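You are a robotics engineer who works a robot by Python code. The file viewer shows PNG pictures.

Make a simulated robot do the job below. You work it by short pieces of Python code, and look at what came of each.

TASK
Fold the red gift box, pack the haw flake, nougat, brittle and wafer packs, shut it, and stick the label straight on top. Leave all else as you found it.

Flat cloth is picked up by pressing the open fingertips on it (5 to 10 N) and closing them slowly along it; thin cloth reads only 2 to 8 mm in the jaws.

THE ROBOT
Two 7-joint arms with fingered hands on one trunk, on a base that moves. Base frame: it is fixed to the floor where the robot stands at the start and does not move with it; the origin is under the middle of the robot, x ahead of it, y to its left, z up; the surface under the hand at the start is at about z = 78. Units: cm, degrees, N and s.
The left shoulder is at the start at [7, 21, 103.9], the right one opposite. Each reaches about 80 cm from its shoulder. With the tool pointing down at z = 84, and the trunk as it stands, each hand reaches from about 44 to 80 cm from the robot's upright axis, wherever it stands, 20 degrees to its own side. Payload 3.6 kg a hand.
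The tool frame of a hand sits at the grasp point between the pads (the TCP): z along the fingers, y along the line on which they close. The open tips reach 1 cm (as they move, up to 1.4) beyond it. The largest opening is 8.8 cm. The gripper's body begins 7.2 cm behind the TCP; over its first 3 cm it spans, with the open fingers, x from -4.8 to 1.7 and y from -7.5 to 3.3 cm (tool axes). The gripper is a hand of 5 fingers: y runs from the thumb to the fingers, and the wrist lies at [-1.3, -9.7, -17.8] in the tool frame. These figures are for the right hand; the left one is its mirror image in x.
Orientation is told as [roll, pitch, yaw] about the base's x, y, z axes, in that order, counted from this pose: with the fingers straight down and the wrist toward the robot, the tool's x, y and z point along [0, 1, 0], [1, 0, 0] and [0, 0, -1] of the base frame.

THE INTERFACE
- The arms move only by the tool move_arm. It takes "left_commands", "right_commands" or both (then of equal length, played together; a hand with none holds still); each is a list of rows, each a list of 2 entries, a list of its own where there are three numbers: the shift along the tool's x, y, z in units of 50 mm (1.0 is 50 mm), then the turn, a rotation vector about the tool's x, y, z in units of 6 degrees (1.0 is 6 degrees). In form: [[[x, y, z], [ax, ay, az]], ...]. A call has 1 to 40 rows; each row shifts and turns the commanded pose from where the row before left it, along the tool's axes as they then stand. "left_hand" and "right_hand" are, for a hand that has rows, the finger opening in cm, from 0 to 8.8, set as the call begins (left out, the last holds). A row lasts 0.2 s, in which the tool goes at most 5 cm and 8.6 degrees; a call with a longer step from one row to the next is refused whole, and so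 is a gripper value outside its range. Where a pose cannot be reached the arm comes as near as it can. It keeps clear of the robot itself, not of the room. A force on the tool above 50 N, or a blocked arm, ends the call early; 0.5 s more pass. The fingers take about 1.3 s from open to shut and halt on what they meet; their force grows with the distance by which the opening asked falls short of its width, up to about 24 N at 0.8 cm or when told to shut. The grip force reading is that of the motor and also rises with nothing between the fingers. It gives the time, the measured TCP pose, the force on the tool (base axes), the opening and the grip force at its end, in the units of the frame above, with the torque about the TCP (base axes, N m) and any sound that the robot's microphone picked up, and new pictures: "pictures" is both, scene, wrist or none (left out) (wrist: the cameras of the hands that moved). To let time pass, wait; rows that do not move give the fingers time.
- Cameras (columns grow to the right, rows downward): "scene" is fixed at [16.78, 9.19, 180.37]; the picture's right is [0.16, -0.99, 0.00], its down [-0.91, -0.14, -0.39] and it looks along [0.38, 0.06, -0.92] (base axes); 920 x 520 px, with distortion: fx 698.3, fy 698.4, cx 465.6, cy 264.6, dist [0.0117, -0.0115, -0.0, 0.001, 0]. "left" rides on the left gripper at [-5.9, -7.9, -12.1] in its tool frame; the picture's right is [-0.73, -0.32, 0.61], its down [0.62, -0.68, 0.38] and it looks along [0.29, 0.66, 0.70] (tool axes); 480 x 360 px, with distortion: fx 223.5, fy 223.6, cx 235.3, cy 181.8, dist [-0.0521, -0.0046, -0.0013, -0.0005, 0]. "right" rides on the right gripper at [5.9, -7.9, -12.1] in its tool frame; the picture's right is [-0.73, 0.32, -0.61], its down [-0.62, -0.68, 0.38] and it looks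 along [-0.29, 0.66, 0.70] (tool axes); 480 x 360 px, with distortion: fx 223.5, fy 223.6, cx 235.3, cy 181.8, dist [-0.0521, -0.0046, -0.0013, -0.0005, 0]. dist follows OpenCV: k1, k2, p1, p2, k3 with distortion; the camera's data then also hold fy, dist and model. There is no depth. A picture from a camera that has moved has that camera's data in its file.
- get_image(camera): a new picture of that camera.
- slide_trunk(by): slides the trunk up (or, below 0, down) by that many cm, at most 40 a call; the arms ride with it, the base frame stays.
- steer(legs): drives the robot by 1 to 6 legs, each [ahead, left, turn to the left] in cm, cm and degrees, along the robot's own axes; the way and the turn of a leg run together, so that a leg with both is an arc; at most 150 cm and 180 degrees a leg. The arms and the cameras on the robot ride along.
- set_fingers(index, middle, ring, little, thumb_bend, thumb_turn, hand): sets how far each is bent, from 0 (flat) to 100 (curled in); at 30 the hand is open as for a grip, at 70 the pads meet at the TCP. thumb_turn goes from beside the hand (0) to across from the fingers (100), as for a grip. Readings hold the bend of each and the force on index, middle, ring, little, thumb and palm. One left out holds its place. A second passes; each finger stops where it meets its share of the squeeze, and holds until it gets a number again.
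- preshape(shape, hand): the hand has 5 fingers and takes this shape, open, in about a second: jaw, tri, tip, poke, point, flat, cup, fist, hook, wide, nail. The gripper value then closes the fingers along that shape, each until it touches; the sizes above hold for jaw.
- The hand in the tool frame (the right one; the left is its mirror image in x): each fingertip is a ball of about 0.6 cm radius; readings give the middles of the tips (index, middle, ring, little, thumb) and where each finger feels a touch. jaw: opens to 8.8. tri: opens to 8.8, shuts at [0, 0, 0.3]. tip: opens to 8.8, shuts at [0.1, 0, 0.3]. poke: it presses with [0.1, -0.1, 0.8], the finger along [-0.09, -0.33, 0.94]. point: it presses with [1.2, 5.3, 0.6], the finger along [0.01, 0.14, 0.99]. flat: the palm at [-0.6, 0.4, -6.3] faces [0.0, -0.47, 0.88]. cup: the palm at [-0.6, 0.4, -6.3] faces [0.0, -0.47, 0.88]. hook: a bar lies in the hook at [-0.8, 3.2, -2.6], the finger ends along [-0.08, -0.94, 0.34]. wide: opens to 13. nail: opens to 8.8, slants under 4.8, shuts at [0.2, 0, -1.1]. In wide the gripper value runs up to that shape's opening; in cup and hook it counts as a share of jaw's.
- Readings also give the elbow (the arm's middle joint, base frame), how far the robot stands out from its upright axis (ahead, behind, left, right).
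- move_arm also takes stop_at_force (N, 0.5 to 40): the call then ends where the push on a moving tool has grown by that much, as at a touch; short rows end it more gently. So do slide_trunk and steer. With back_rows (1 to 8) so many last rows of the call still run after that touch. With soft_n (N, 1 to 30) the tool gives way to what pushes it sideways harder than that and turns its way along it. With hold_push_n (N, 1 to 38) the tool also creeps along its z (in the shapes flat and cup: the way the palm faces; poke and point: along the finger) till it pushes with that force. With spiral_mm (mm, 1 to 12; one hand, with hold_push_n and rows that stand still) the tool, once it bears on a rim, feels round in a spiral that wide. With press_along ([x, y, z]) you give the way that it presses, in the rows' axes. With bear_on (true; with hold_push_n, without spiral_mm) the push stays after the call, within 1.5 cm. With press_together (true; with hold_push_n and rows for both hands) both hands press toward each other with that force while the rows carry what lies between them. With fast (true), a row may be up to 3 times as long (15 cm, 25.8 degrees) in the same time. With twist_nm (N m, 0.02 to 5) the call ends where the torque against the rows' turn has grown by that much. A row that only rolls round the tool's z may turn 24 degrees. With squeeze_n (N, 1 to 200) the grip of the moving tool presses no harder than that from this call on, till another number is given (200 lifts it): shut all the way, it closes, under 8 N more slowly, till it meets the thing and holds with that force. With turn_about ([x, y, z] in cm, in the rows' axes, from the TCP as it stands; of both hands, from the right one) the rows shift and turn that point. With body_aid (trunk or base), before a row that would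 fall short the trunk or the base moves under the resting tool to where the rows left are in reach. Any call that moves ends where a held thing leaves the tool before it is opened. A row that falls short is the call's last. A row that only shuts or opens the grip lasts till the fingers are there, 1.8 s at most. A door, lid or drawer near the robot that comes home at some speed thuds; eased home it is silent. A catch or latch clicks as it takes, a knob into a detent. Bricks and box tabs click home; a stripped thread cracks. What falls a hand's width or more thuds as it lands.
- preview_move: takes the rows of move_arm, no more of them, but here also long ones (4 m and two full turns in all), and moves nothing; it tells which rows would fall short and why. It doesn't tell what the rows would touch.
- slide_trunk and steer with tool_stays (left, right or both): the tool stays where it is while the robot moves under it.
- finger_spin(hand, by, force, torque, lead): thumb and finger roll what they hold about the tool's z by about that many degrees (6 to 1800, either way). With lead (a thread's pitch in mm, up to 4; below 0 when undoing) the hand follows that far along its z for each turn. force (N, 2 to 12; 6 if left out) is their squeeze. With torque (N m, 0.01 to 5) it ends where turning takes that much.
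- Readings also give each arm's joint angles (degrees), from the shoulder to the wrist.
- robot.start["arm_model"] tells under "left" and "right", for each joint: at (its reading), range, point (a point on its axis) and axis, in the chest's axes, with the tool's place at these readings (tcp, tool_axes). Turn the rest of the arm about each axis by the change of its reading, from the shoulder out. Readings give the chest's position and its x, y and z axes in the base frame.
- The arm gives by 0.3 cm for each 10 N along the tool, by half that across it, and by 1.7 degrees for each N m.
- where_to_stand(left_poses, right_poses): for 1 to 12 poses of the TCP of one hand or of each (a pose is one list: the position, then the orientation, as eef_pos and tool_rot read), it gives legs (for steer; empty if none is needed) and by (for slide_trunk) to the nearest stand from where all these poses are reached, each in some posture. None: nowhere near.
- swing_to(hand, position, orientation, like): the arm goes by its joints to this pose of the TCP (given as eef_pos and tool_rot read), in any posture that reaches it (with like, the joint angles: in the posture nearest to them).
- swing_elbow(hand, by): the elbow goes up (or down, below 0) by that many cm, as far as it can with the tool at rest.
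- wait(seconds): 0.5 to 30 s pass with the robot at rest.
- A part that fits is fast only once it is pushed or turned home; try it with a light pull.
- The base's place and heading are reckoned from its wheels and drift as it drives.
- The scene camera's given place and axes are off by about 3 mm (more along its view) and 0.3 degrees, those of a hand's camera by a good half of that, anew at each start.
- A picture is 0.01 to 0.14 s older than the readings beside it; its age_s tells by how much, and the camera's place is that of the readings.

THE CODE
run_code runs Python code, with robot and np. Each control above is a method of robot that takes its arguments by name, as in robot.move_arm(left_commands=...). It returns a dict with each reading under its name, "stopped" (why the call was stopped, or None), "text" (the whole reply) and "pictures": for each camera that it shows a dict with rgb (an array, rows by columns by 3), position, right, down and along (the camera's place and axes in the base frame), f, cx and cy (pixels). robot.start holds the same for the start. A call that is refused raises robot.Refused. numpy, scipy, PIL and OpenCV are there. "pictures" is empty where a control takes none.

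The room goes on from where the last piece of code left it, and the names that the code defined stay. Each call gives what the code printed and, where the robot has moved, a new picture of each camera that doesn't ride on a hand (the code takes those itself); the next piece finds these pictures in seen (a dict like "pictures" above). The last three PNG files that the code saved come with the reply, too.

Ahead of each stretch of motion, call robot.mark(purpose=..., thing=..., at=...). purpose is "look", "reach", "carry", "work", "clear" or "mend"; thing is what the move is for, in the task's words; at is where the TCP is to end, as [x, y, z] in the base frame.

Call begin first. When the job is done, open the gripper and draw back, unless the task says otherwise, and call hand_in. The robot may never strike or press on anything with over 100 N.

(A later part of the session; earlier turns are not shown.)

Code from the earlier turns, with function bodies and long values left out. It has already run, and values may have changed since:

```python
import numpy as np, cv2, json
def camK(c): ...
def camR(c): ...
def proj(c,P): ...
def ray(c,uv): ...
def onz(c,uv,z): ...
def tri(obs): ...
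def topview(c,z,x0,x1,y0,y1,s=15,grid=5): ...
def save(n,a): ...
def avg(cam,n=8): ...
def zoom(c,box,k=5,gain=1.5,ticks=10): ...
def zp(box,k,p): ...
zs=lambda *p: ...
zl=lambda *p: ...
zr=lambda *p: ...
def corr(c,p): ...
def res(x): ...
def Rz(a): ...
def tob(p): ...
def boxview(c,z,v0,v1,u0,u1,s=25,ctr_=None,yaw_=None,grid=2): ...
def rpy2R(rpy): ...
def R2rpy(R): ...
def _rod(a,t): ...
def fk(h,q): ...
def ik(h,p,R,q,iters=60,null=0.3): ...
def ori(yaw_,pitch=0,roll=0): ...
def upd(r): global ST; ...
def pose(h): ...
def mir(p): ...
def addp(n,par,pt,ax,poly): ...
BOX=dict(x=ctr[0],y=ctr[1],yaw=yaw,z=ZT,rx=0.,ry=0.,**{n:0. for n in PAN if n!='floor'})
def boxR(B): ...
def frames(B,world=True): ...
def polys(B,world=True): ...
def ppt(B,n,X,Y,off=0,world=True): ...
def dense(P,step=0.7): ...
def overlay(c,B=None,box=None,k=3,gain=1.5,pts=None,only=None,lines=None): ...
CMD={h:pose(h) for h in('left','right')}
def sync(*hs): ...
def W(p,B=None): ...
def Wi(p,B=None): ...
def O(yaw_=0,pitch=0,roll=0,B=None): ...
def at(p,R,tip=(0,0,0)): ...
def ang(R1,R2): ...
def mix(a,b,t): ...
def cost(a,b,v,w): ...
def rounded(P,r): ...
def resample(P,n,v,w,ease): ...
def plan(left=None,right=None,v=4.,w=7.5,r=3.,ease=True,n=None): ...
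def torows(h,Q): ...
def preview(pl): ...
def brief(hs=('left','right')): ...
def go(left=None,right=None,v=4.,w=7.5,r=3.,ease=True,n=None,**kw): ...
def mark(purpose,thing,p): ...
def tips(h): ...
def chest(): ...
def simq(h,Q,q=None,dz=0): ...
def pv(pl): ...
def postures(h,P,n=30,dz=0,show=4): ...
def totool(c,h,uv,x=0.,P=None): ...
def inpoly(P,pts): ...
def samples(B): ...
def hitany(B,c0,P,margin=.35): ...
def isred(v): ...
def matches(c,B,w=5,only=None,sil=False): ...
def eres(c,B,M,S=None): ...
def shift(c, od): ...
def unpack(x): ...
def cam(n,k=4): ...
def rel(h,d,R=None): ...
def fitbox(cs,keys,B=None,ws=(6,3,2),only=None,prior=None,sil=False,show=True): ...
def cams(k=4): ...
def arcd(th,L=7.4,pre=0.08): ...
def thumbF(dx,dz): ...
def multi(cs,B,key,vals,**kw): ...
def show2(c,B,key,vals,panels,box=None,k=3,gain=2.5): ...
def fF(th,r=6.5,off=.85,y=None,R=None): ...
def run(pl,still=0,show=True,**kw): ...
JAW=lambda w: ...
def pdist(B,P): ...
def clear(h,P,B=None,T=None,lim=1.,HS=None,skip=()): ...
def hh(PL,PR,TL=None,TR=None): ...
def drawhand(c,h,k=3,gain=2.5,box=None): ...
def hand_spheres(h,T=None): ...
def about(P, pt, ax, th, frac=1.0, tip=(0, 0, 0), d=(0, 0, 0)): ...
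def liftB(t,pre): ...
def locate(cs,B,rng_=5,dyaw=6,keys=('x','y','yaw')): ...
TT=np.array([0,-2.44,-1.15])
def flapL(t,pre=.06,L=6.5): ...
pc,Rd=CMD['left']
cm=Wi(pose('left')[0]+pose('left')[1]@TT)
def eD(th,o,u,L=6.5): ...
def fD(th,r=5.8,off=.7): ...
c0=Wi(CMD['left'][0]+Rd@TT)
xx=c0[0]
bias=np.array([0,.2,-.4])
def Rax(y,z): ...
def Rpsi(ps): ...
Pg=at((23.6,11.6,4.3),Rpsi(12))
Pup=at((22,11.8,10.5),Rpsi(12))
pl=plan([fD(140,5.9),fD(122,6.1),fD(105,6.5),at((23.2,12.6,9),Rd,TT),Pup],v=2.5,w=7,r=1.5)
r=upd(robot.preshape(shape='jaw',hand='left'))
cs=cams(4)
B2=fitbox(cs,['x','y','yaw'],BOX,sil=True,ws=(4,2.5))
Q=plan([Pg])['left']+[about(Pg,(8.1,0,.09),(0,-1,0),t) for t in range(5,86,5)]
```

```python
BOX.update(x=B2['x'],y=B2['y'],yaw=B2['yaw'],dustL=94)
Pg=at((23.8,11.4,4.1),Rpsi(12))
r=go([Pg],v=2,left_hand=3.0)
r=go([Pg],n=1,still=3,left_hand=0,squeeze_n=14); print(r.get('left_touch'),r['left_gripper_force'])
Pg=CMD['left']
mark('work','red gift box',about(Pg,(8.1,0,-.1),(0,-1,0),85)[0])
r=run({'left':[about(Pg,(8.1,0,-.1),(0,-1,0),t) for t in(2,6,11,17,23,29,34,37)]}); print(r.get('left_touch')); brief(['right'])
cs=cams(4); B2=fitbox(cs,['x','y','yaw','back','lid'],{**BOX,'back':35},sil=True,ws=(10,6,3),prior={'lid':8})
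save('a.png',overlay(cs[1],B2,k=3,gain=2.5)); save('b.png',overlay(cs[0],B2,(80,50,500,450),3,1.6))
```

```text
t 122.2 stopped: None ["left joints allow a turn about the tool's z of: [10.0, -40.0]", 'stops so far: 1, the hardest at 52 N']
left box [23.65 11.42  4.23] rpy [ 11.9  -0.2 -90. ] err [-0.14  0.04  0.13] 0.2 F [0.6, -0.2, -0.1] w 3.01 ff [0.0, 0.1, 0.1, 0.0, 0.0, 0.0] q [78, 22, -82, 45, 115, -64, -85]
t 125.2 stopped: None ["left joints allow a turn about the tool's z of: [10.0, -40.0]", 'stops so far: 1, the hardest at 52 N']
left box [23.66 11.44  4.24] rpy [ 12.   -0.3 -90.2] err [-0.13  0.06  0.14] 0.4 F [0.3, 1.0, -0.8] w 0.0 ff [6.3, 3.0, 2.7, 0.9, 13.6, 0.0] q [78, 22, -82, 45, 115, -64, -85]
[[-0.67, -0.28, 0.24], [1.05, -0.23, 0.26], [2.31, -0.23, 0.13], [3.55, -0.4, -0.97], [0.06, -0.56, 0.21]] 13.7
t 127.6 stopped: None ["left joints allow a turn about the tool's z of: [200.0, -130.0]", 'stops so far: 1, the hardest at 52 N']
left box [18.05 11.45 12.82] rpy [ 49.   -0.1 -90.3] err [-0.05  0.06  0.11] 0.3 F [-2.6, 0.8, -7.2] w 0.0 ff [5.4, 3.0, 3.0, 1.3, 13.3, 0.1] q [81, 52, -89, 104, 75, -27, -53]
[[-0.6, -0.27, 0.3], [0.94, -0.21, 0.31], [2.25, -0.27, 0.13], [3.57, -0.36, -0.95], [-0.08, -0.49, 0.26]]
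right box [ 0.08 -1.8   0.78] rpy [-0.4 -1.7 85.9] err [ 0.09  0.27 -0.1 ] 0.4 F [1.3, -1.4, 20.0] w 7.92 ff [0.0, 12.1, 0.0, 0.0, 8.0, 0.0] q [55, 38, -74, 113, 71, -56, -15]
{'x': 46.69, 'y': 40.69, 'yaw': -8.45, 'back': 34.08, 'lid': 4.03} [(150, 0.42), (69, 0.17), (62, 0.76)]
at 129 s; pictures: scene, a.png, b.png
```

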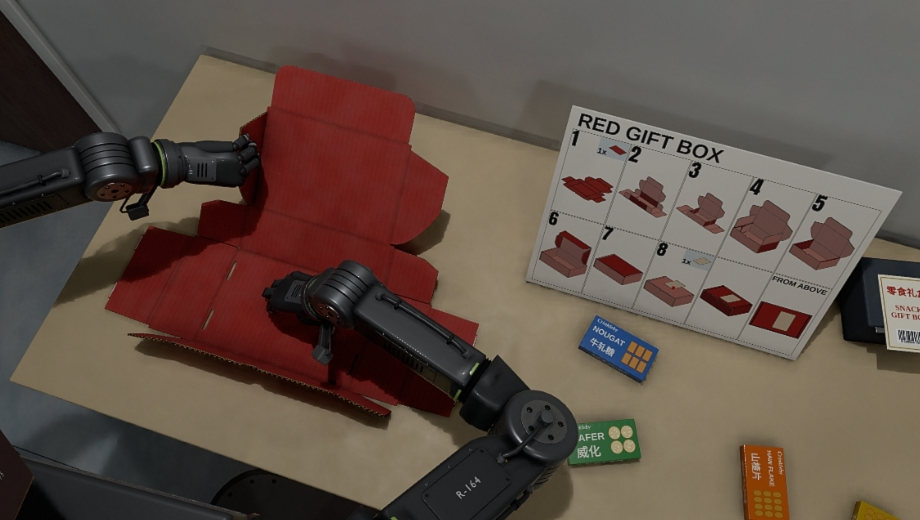

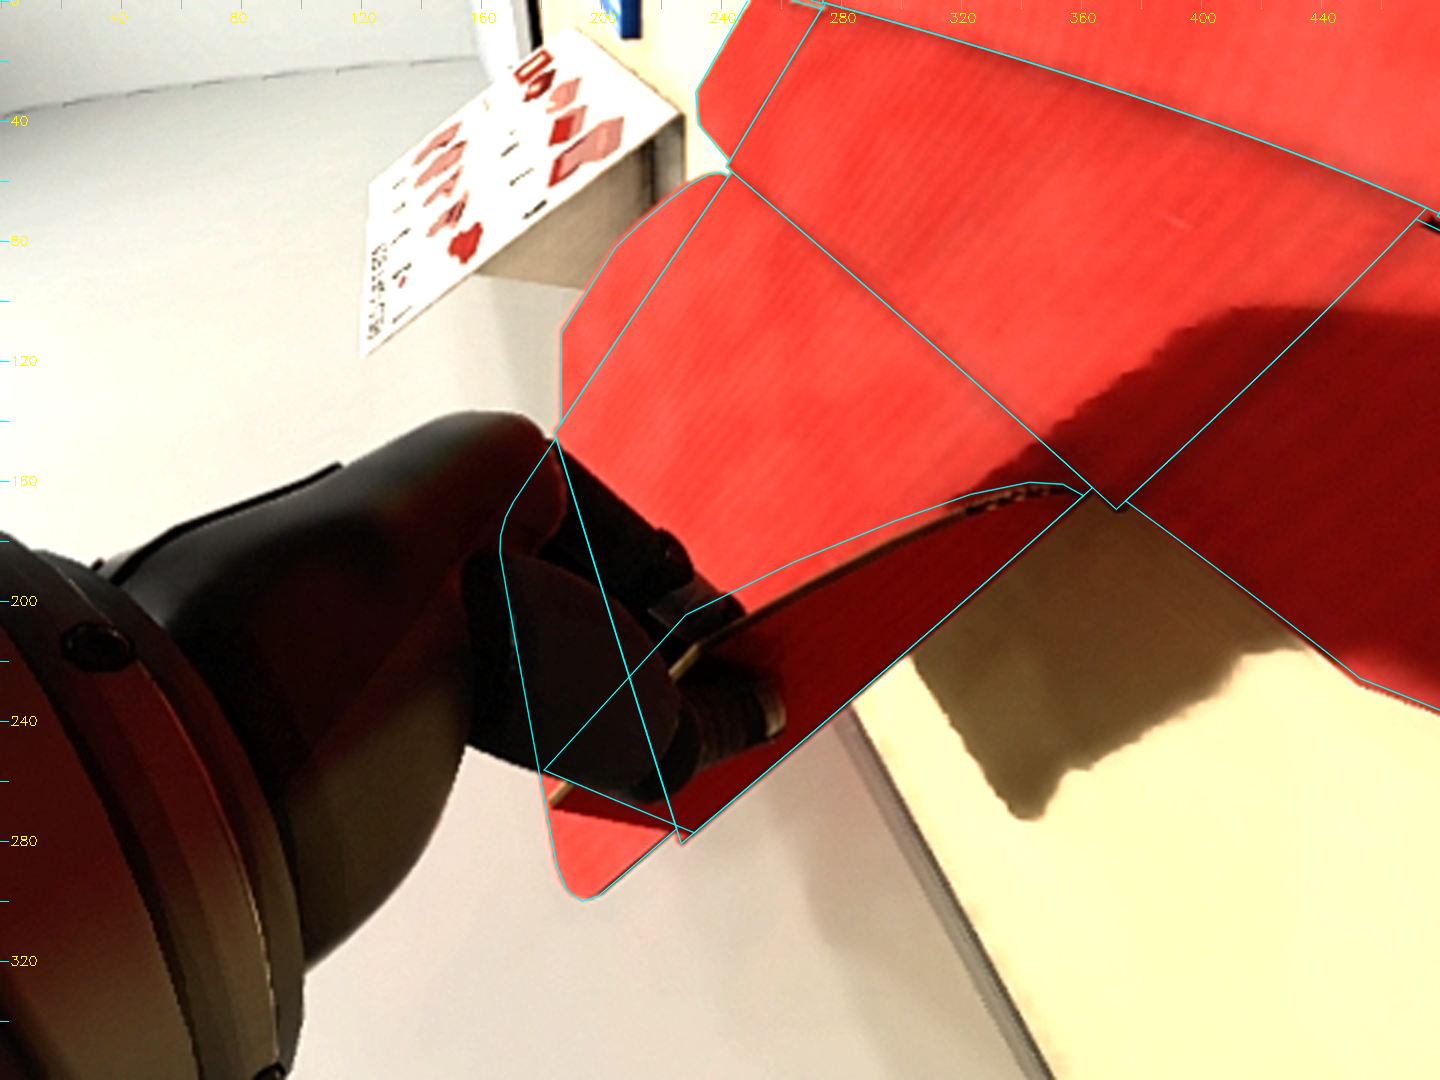

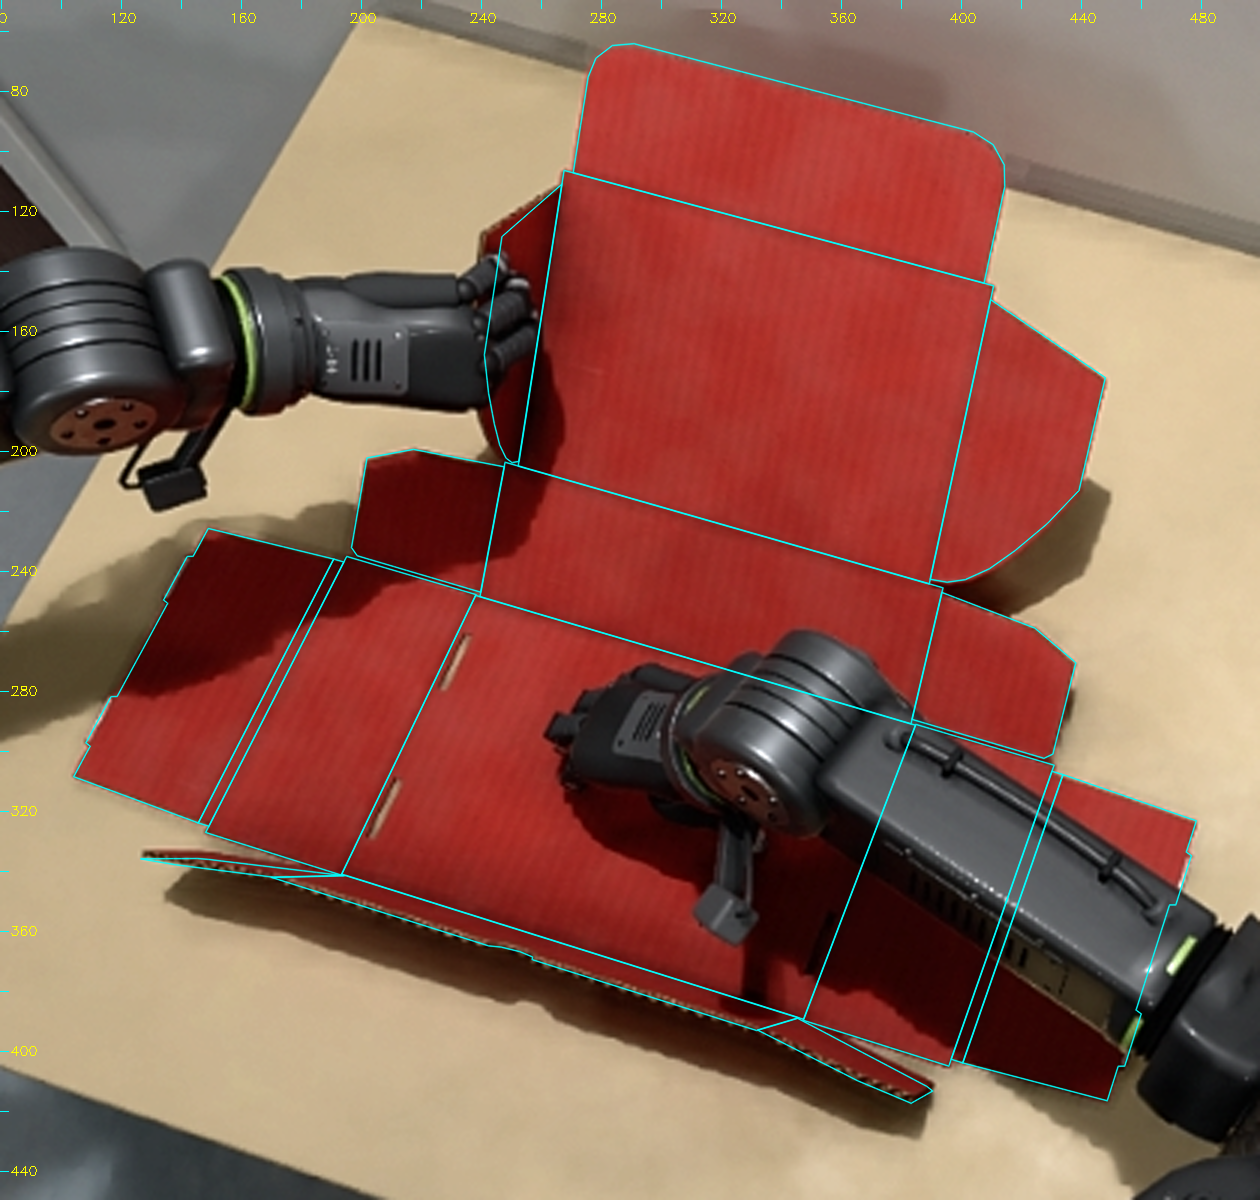

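```python
er=np.array([15.7,0,4.1])/16.2
def lidP(t,dr): return about(Pg,(8.1,0,-.1),(0,-1,0),t,d=-er*dr)
r=run({'left':[lidP(t,d) for t,d in((41,.2),(48,.28),(55,.32),(62,.35),(69,.38),(76,.4),(82,.42),(86,.42))]}); print(r.get('left_touch')); brief(['right'])
cs=cams(4); B2=fitbox(cs,['x','y','yaw','back','lid'],{**BOX,'back':84,'lid':4,'dustL':88},sil=True,ws=(10,6,3),prior={'lid':8})
save('a.png',overlay(cs[1],B2,k=3,gain=2.5)); save('b.png',overlay(cs[0],B2,(80,50,500,450),3,1.6))
```

```text
t 133.5 stopped: None ["left joints allow a turn about the tool's z of: [50.0, -80.0]", 'stops so far: 1, the hardest at 52 N']
left box [ 4.88 11.37 15.63] rpy [ 98.   -0.1 -89.8] err [-0.21  0.    0.19] 0.2 F [1.9, 0.5, 0.0] w 0.0 ff [6.4, 3.3, 3.4, 0.6, 14.1, 0.1] q [4, 54, -33, 134, -40, -13, -10]
[[-0.72, -0.34, 0.31], [0.99, -0.29, 0.2], [2.28, -0.29, 0.03], [3.66, -0.39, -0.89], [0.04, -0.63, 0.19]]
right box [ 0.06 -1.83  0.8 ] rpy [-0.4 -1.9 85.7] err [ 0.06  0.24 -0.08] 0.3 F [0.4, -1.9, 21.4] w 7.98 ff [0.0, 12.5, 0.0, 0.0, 8.3, 0.0] q [55, 38, -74, 113, 71, -57, -15]
{'x': 46.64, 'y': 40.73, 'yaw': -8.36, 'back': 82.32, 'lid': 6.05} [(139, 0.4), (81, 0.28), (64, 0.84)]
at 135 s; pictures: scene, a.png, b.png
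```

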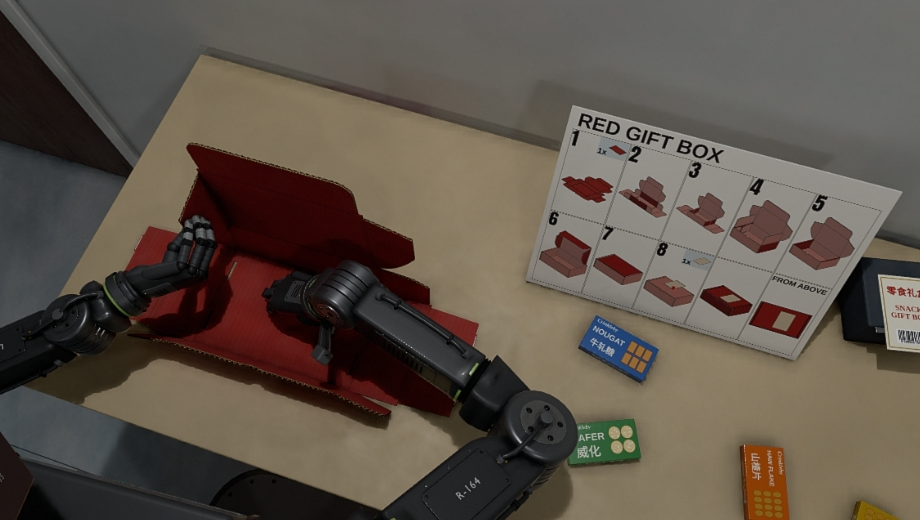

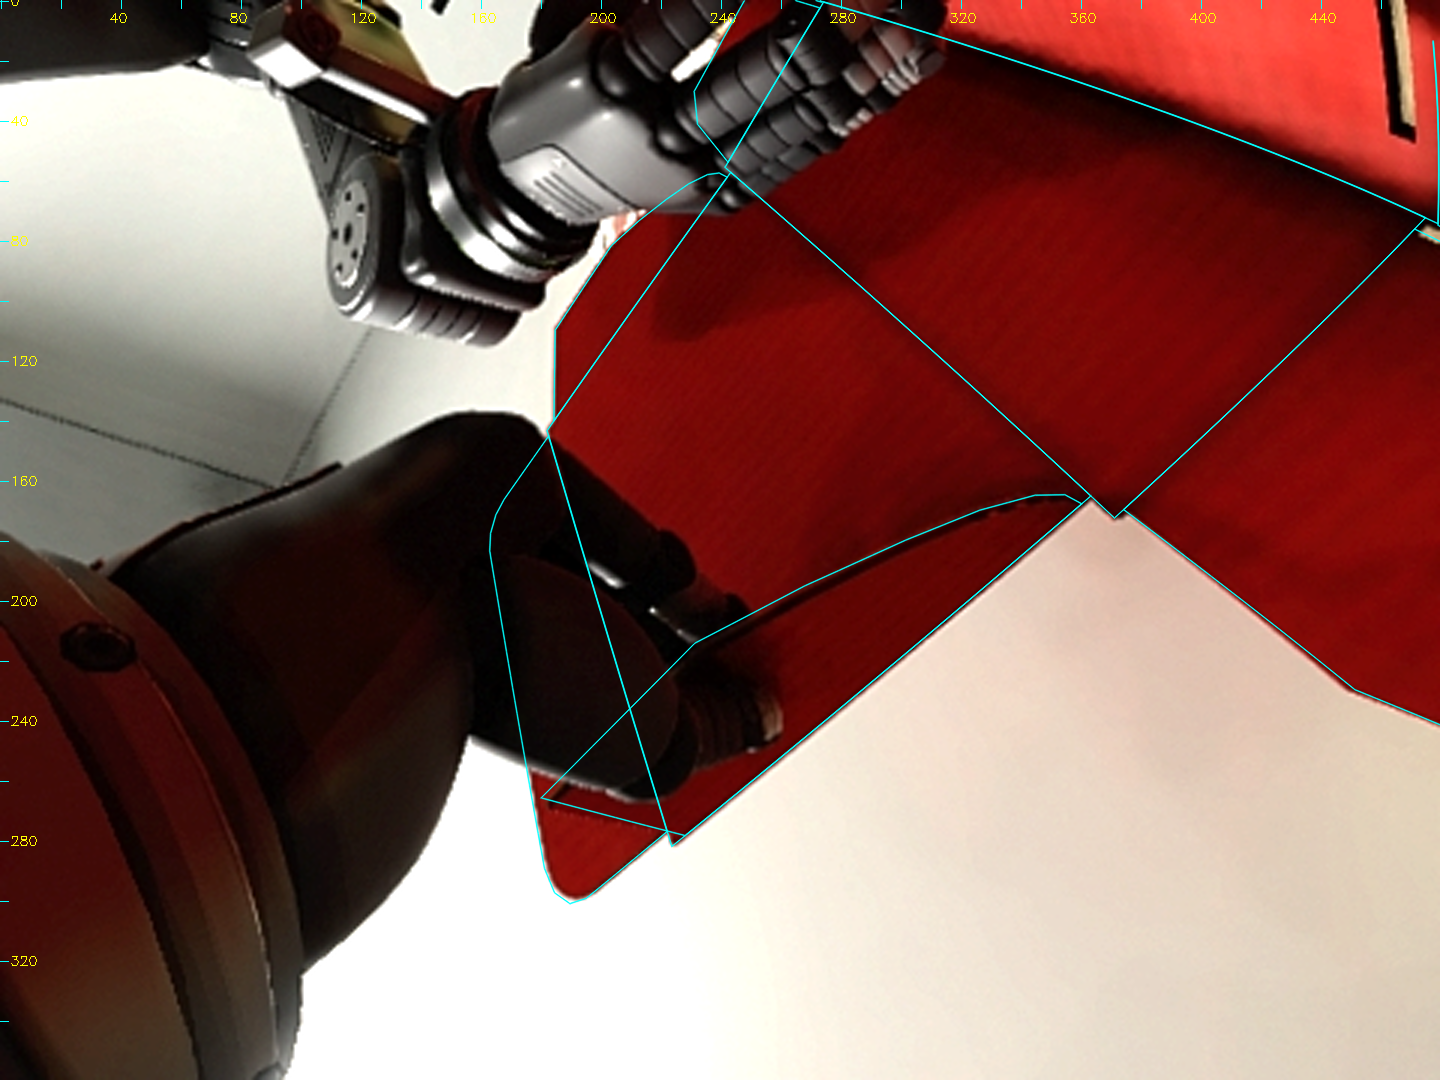

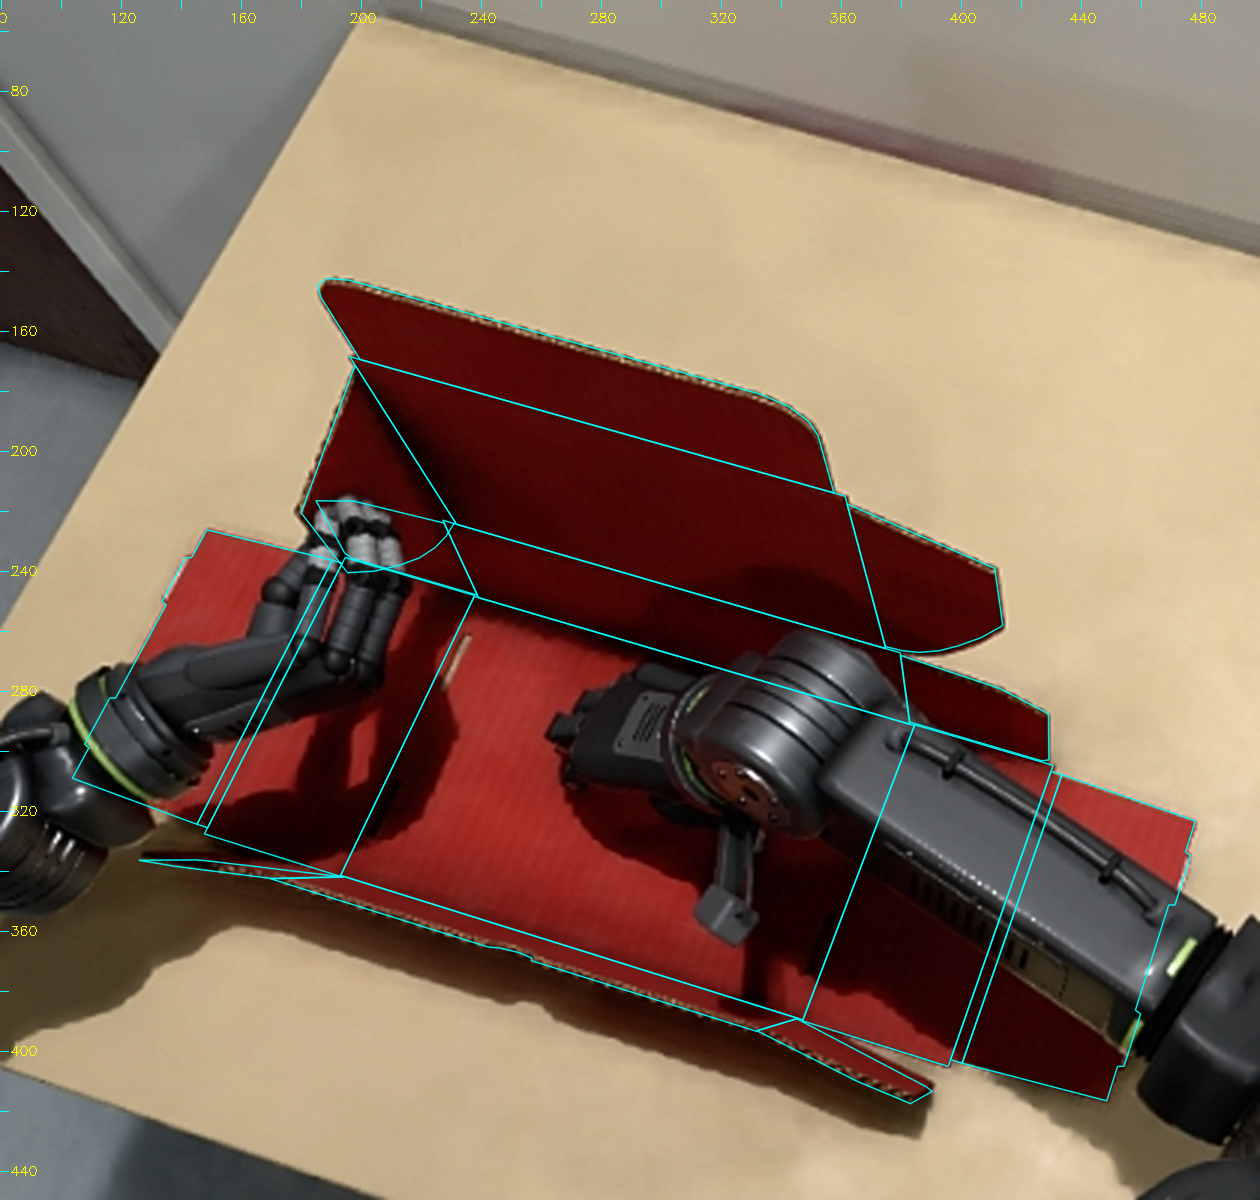

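```python
BOX.update(x=B2['x'],y=B2['y'],yaw=B2['yaw'],back=82.3,lid=6,dustL=87)
Pn=CMD['left']; c_=Wi(Pn[0]); print(c_)
def lid2(t,dr,ps):
    P=about(Pn,(8.1,0,0.1),(0,-1,0),t,d=-(c_-[8.1,c_[1],0])/np.linalg.norm(c_-[8.1,c_[1],0])*dr); return (P[0],_rod(Rz(BOX['yaw'])@np.array([0,-1.,0]),np.radians(ps-98))@Pn[1])
seq=[(t,.15,98-26*min(1,t/36)) for t in(3,7,11,15,19,23,27,31,35,39,43,46)]
Q=[lid2(*a) for a in seq]
for a,P in zip(seq,Q):
    Bt={**BOX,'back':82.3+a[0]}; print(a[0],Wi(P[0]).round(1),[c for c in clear('left',P,Bt,JAW(.2),1.8) if c[2]!='dustL'])
for dz in(8,10,13): o=simq('left',[Pn]+Q,dz=dz); print(dz,[round(a[2]) for a in o],o[-1][0].round(),Wi(o[-1][3][3]).round())
PRo=at((-2.5,-26,5),O(88,0))
for P in plan(right=[at((-.5,-4,3),O(85,0)),at((-2.5,-14,5),O(88,0)),PRo])['right']: print(clear('right',P,lim=1.2,skip=('floor','table')),end='')
print(clear('right',PRo,{**BOX,'back':130},lim=3))
```

```text
[ 5.06486653 11.31306632 15.44127241]
3 [ 4.3 11.3 15.1] []
7 [ 3.3 11.3 14.8] [(1.49, 'cam', 'earFL')]
11 [ 2.2 11.3 14.4] [(1.32, 'cam', 'earFL')]
15 [ 1.3 11.3 14. ] [(1.38, 'cam', 'earFL')]
19 [ 0.3 11.3 13.5] [(1.73, 'cam', 'earFL')]
23 [-0.6 11.3 12.9] []
27 [-1.5 11.3 12.3] []
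31 [-2.3 11.3 11.6] []
35 [-3.1 11.3 10.8] [(1.59, 'little', 'lid'), (1.77, 'ring', 'lid')]
39 [-3.8 11.3 10. ] [(1.32, 'little', 'lid'), (1.65, 'ring', 'lid')]
43 [-4.5 11.3  9.2] [(1.11, 'little', 'lid'), (1.56, 'ring', 'lid')]
46 [-4.9 11.3  8.5] [(0.96, 'little', 'lid'), (1.34, 'index', 'front'), (1.5, 'ring', 'lid')]
8 [23, 21, 19, 16, 14, 13, 11, 10, 9, 8, 8, 9, 10] [-12.  61. -42. 134. -49. -17.   4.] [-38.  43.  23.]
10 [27, 25, 22, 20, 18, 16, 15, 13, 12, 12, 12, 13, 14] [-15.  58. -40. 130. -53. -14.   6.] [-40.  42.  24.]
13 [32, 31, 28, 26, 23, 22, 20, 19, 18, 17, 18, 19, 20] [-21.  49. -33. 124. -53.  -6.   0.] [-42.  39.  24.]
[][][][][][][][][][]
at 135 s; pictures: none, as the robot has not moved
```

```python
mark('work','red gift box',Q[-1][0])
pb=pose('left')
r=upd(robot.slide_trunk(by=11,tool_stays='both')); print(r['stopped']); brief(); print(pose('left')[0]-pb[0]); sync()
Pn=CMD['left']; c_=Wi(Pn[0])
r=run({'left':[lid2(0,.15,98)]},still=2)
```

```text
None
left box [ 4.99 11.39 15.73] rpy [ 98.   -0.1 -89.9] err [-0.07  0.08  0.29] 0.2 F [1.4, -0.3, -0.5] w 0.0 ff [6.3, 4.0, 3.4, 0.5, 14.5, 0.0] q [-14, 29, -17, 116, -53, 14, -18]
right box [ 0.   -1.88  0.79] rpy [-0.3 -1.6 85.9] err [ 0.05  0.27 -0.09] 0.5 F [0.9, -1.4, 20.9] w 7.94 ff [0.0, 12.2, 0.0, 0.1, 9.1, 0.0] q [46, 34, -79, 100, 67, -45, -25]
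[0.14 0.08 0.1 ]
t 138.7 stopped: None ["left joints allow a turn about the tool's z of: [90.0, -100.0]", 'stops so far: 1, the hardest at 52 N']
left box [ 4.96 11.38 15.68] rpy [ 98.1  -0.1 -89.9] err [-0.06  0.    0.1 ] 0.1 F [1.0, 0.6, 3.3] w 0.0 ff [6.8, 3.5, 3.4, 0.8, 14.6, 0.1] q [-14, 29, -17, 116, -53, 14, -18]
at 139 s; pictures: scene
```

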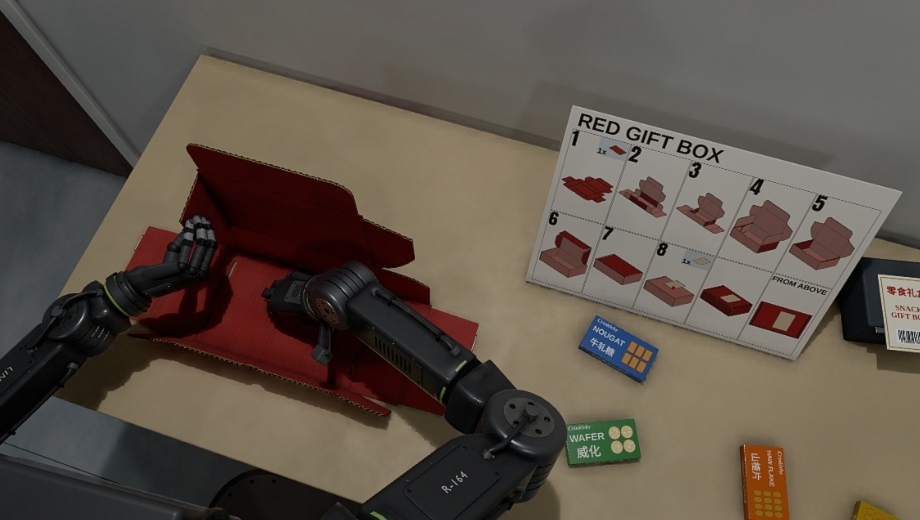

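```python
mark('clear','red gift box',PRo[0])
r=go(right=[at((-.3,-3,3),O(85,0)),at((-2.5,-14,5),O(88,0)),PRo],r=2); sync('right'); brief(['left'])
mark('work','red gift box',lid2(46,.15,72)[0])
r=run({'left':[lid2(t,.17,98-26*min(1,t/36)) for t in(2,5,9,13,17,21,23)]},squeeze_n=10); print(r.get('left_touch'))
cs=cams(4); B2=fitbox(cs,['x','y','yaw','back','lid'],{**BOX,'back':105,'lid':5},sil=True,ws=(10,6,3),prior={'lid':8})
save('a.png',overlay(cs[1],B2,k=3,gain=2.5)); save('b.png',overlay(cs[0],B2,(80,50,500,450),3,1.6))
```

```text
t 142.1 stopped: None ["right joints allow a turn about the tool's z of: [30.0, -170.0]", 'stops so far: 1, the hardest at 52 N']
right box [ -2.64 -26.23   4.41] rpy [ 0.5  0.6 87.8] err [-0.18 -0.21 -0.59] 0.8 F [0.5, -0.1, -0.2] w 8.8 ff [0.0, 0.1, 0.0, 0.1, 0.1, 0.0] q [40, 72, -71, 110, 101, -47, -64]
left box [ 5.12 11.31 15.49] rpy [ 98.   -0.1 -89.9] err [ 0.09 -0.09 -0.09] 0.0 F [-0.2, 0.3, 2.4] w 0.0 ff [8.2, 3.5, 2.6, 0.7, 15.2, 0.0] q [-14, 29, -17, 116, -53, 14, -18]
t 144.0 stopped: None ["left joints allow a turn about the tool's z of: [80.0, -80.0]", 'stops so far: 1, the hardest at 52 N']
left box [-0.73 11.32 12.96] rpy [ 81.5   0.1 -89.9] err [ 0.04 -0.07 -0.17] 0.2 F [-0.8, -0.2, 3.7] w 0.0 ff [3.6, 2.9, 2.6, 1.7, 10.3, 0.0] q [-15, 50, -31, 129, -47, -8, -7]
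[[-0.57, -0.2, 0.26], [0.9, -0.25, 0.17], [2.37, -0.14, 0.03], [3.78, -0.31, -1.02], [0.06, -0.47, 0.16]]
{'x': 46.61, 'y': 40.71, 'yaw': -8.47, 'back': 103.0, 'lid': 8.04} [(191, 0.31), (117, 0.6), (124, 0.72)]
at 144 s; pictures: scene, a.png, b.png
```

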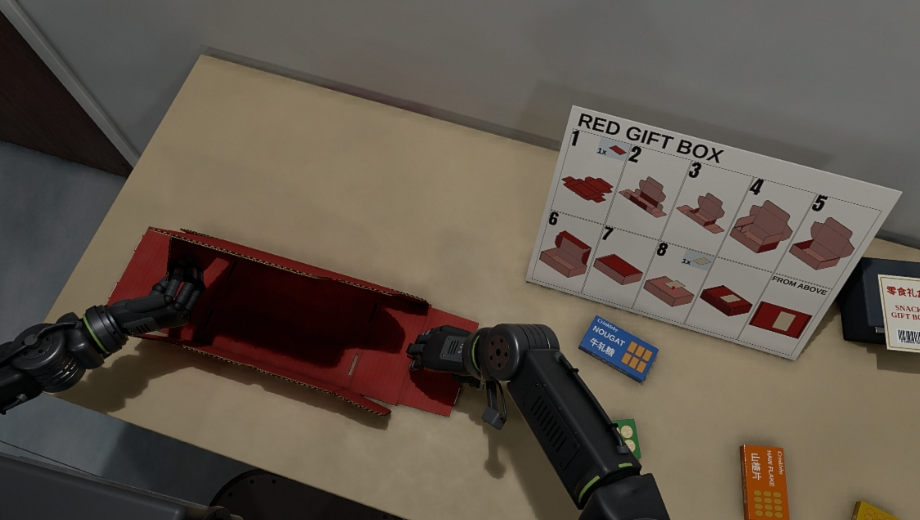

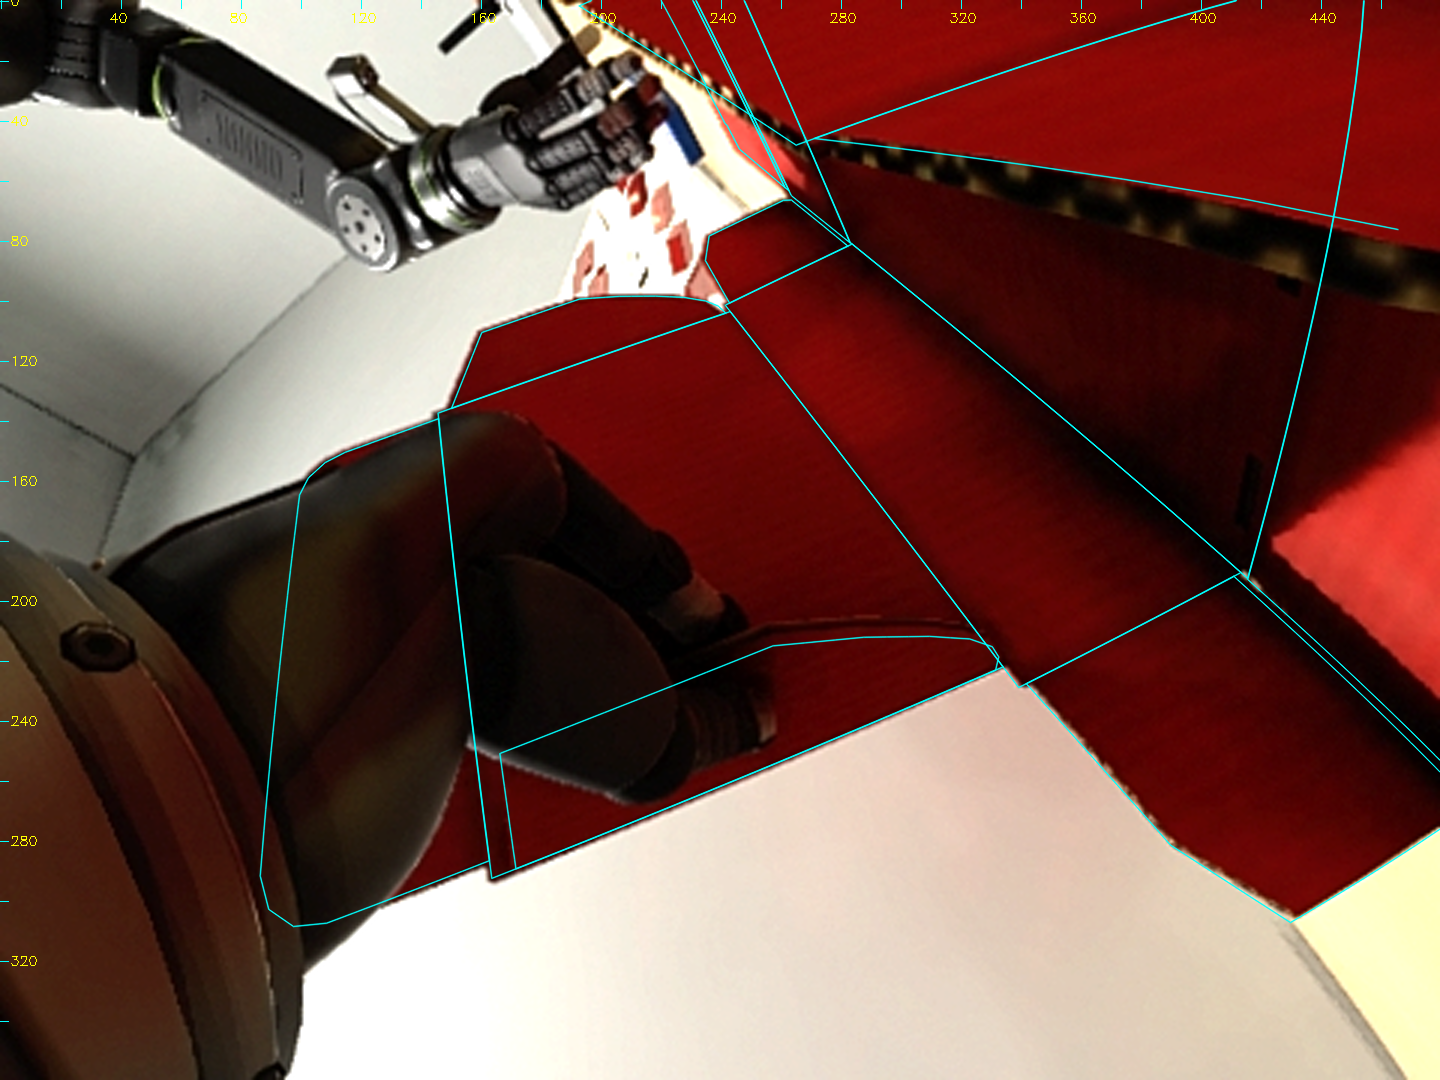

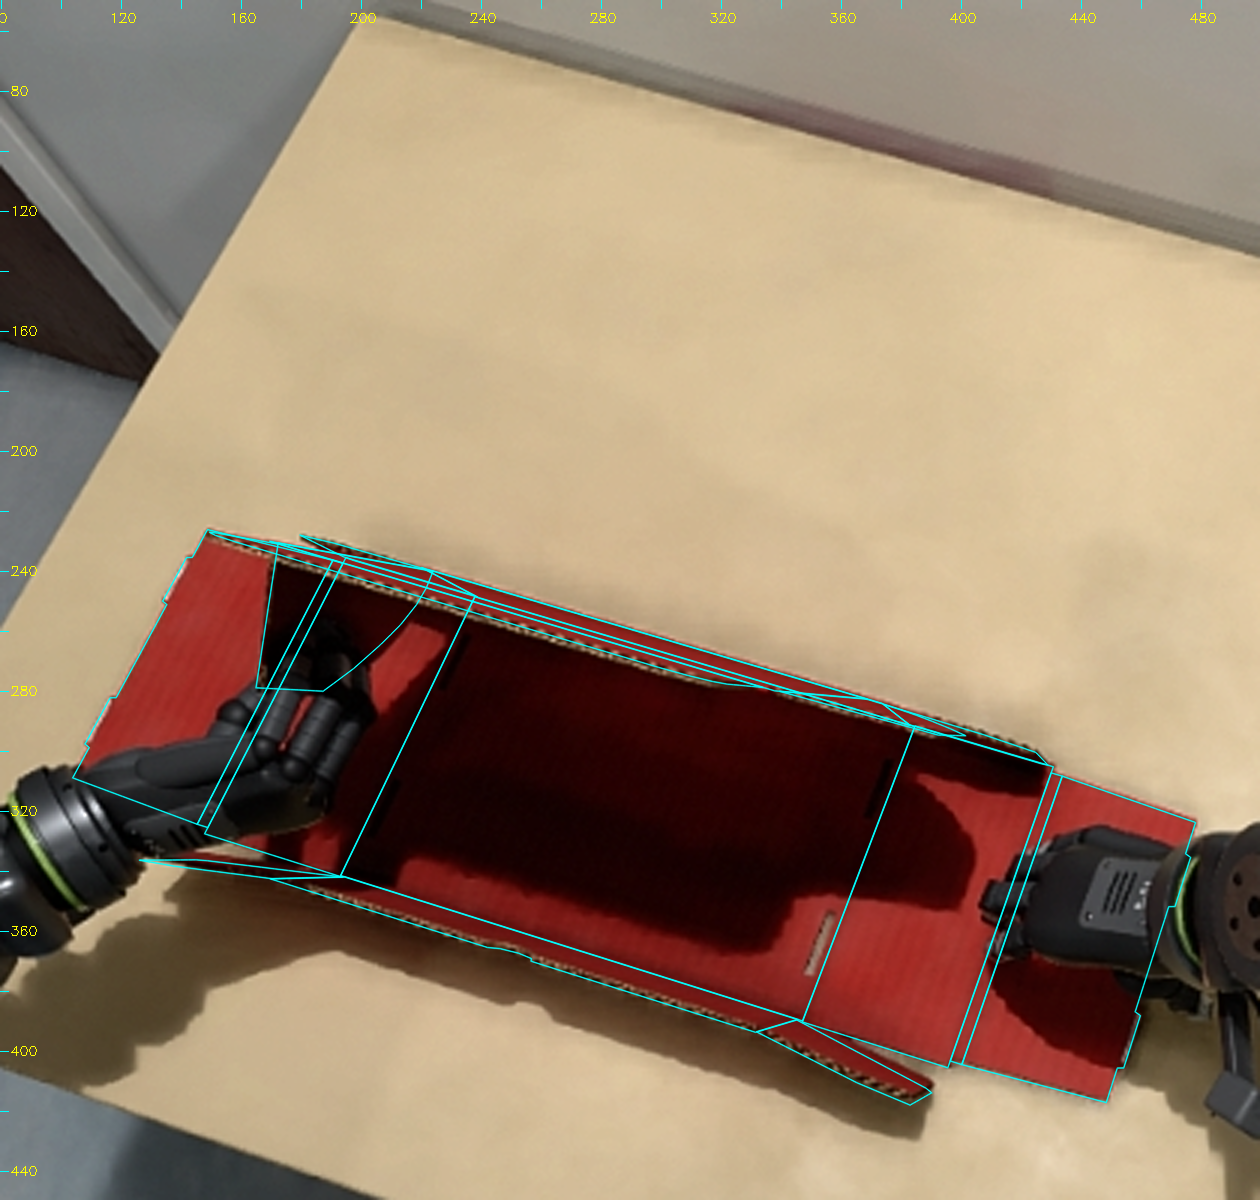

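```python
BOX.update(x=B2['x'],y=B2['y'],yaw=B2['yaw'],back=103,lid=8,dustL=91)
Bt={**BOX,'back':127}; print(pdist(Bt,dense(polys(Bt)['dustL'],.3))['front'].min(),[c for c in clear('left',lid2(47,.2,70),Bt,lim=1.8) if c[2]!='dustL'])
r=run({'left':[lid2(t,.2,98-28*min(1,t/39)) for t in(25,28,31,34,37,39,41,43,45,47)]},stop_at_force=7); print(r.get('left_touch'))
cs=cams(4); B2=fitbox(cs,['x','y','yaw','back','lid'],{**BOX,'back':126,'lid':9},sil=True,ws=(10,6,3),prior={'lid':8})
save('a.png',overlay(cs[2],B2,k=3,gain=2.5)); save('b.png',overlay(cs[0],B2,(40,150,500,480),3,1.6))
```

```text
2.5514588089839636 [(0.98, 'little', 'lid'), (1.32, 'index', 'front')]
t 147.1 stopped: None ["left joints allow a turn about the tool's z of: [80.0, -80.0]", 'stops so far: 1, the hardest at 52 N']
left box [-5.27 11.16  8.26] rpy [ 70.1  -0.1 -89.9] err [-0.03 -0.25 -0.12] 0.2 F [-0.7, -0.4, 2.9] w 0.0 ff [5.1, 3.6, 1.6, 0.3, 9.6, 0.1] q [-18, 55, -37, 130, -42, -12, -6]
[[-0.53, -0.14, 0.37], [0.86, -0.3, 0.15], [2.35, -0.26, -0.07], None, [-0.09, -0.43, 0.24]]
{'x': 46.45, 'y': 41.12, 'yaw': -10.22, 'back': 128.77, 'lid': 6.52} [(164, 0.19), (95, 0.47), (82, 0.48)]
at 147 s; pictures: scene, a.png, b.png
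```

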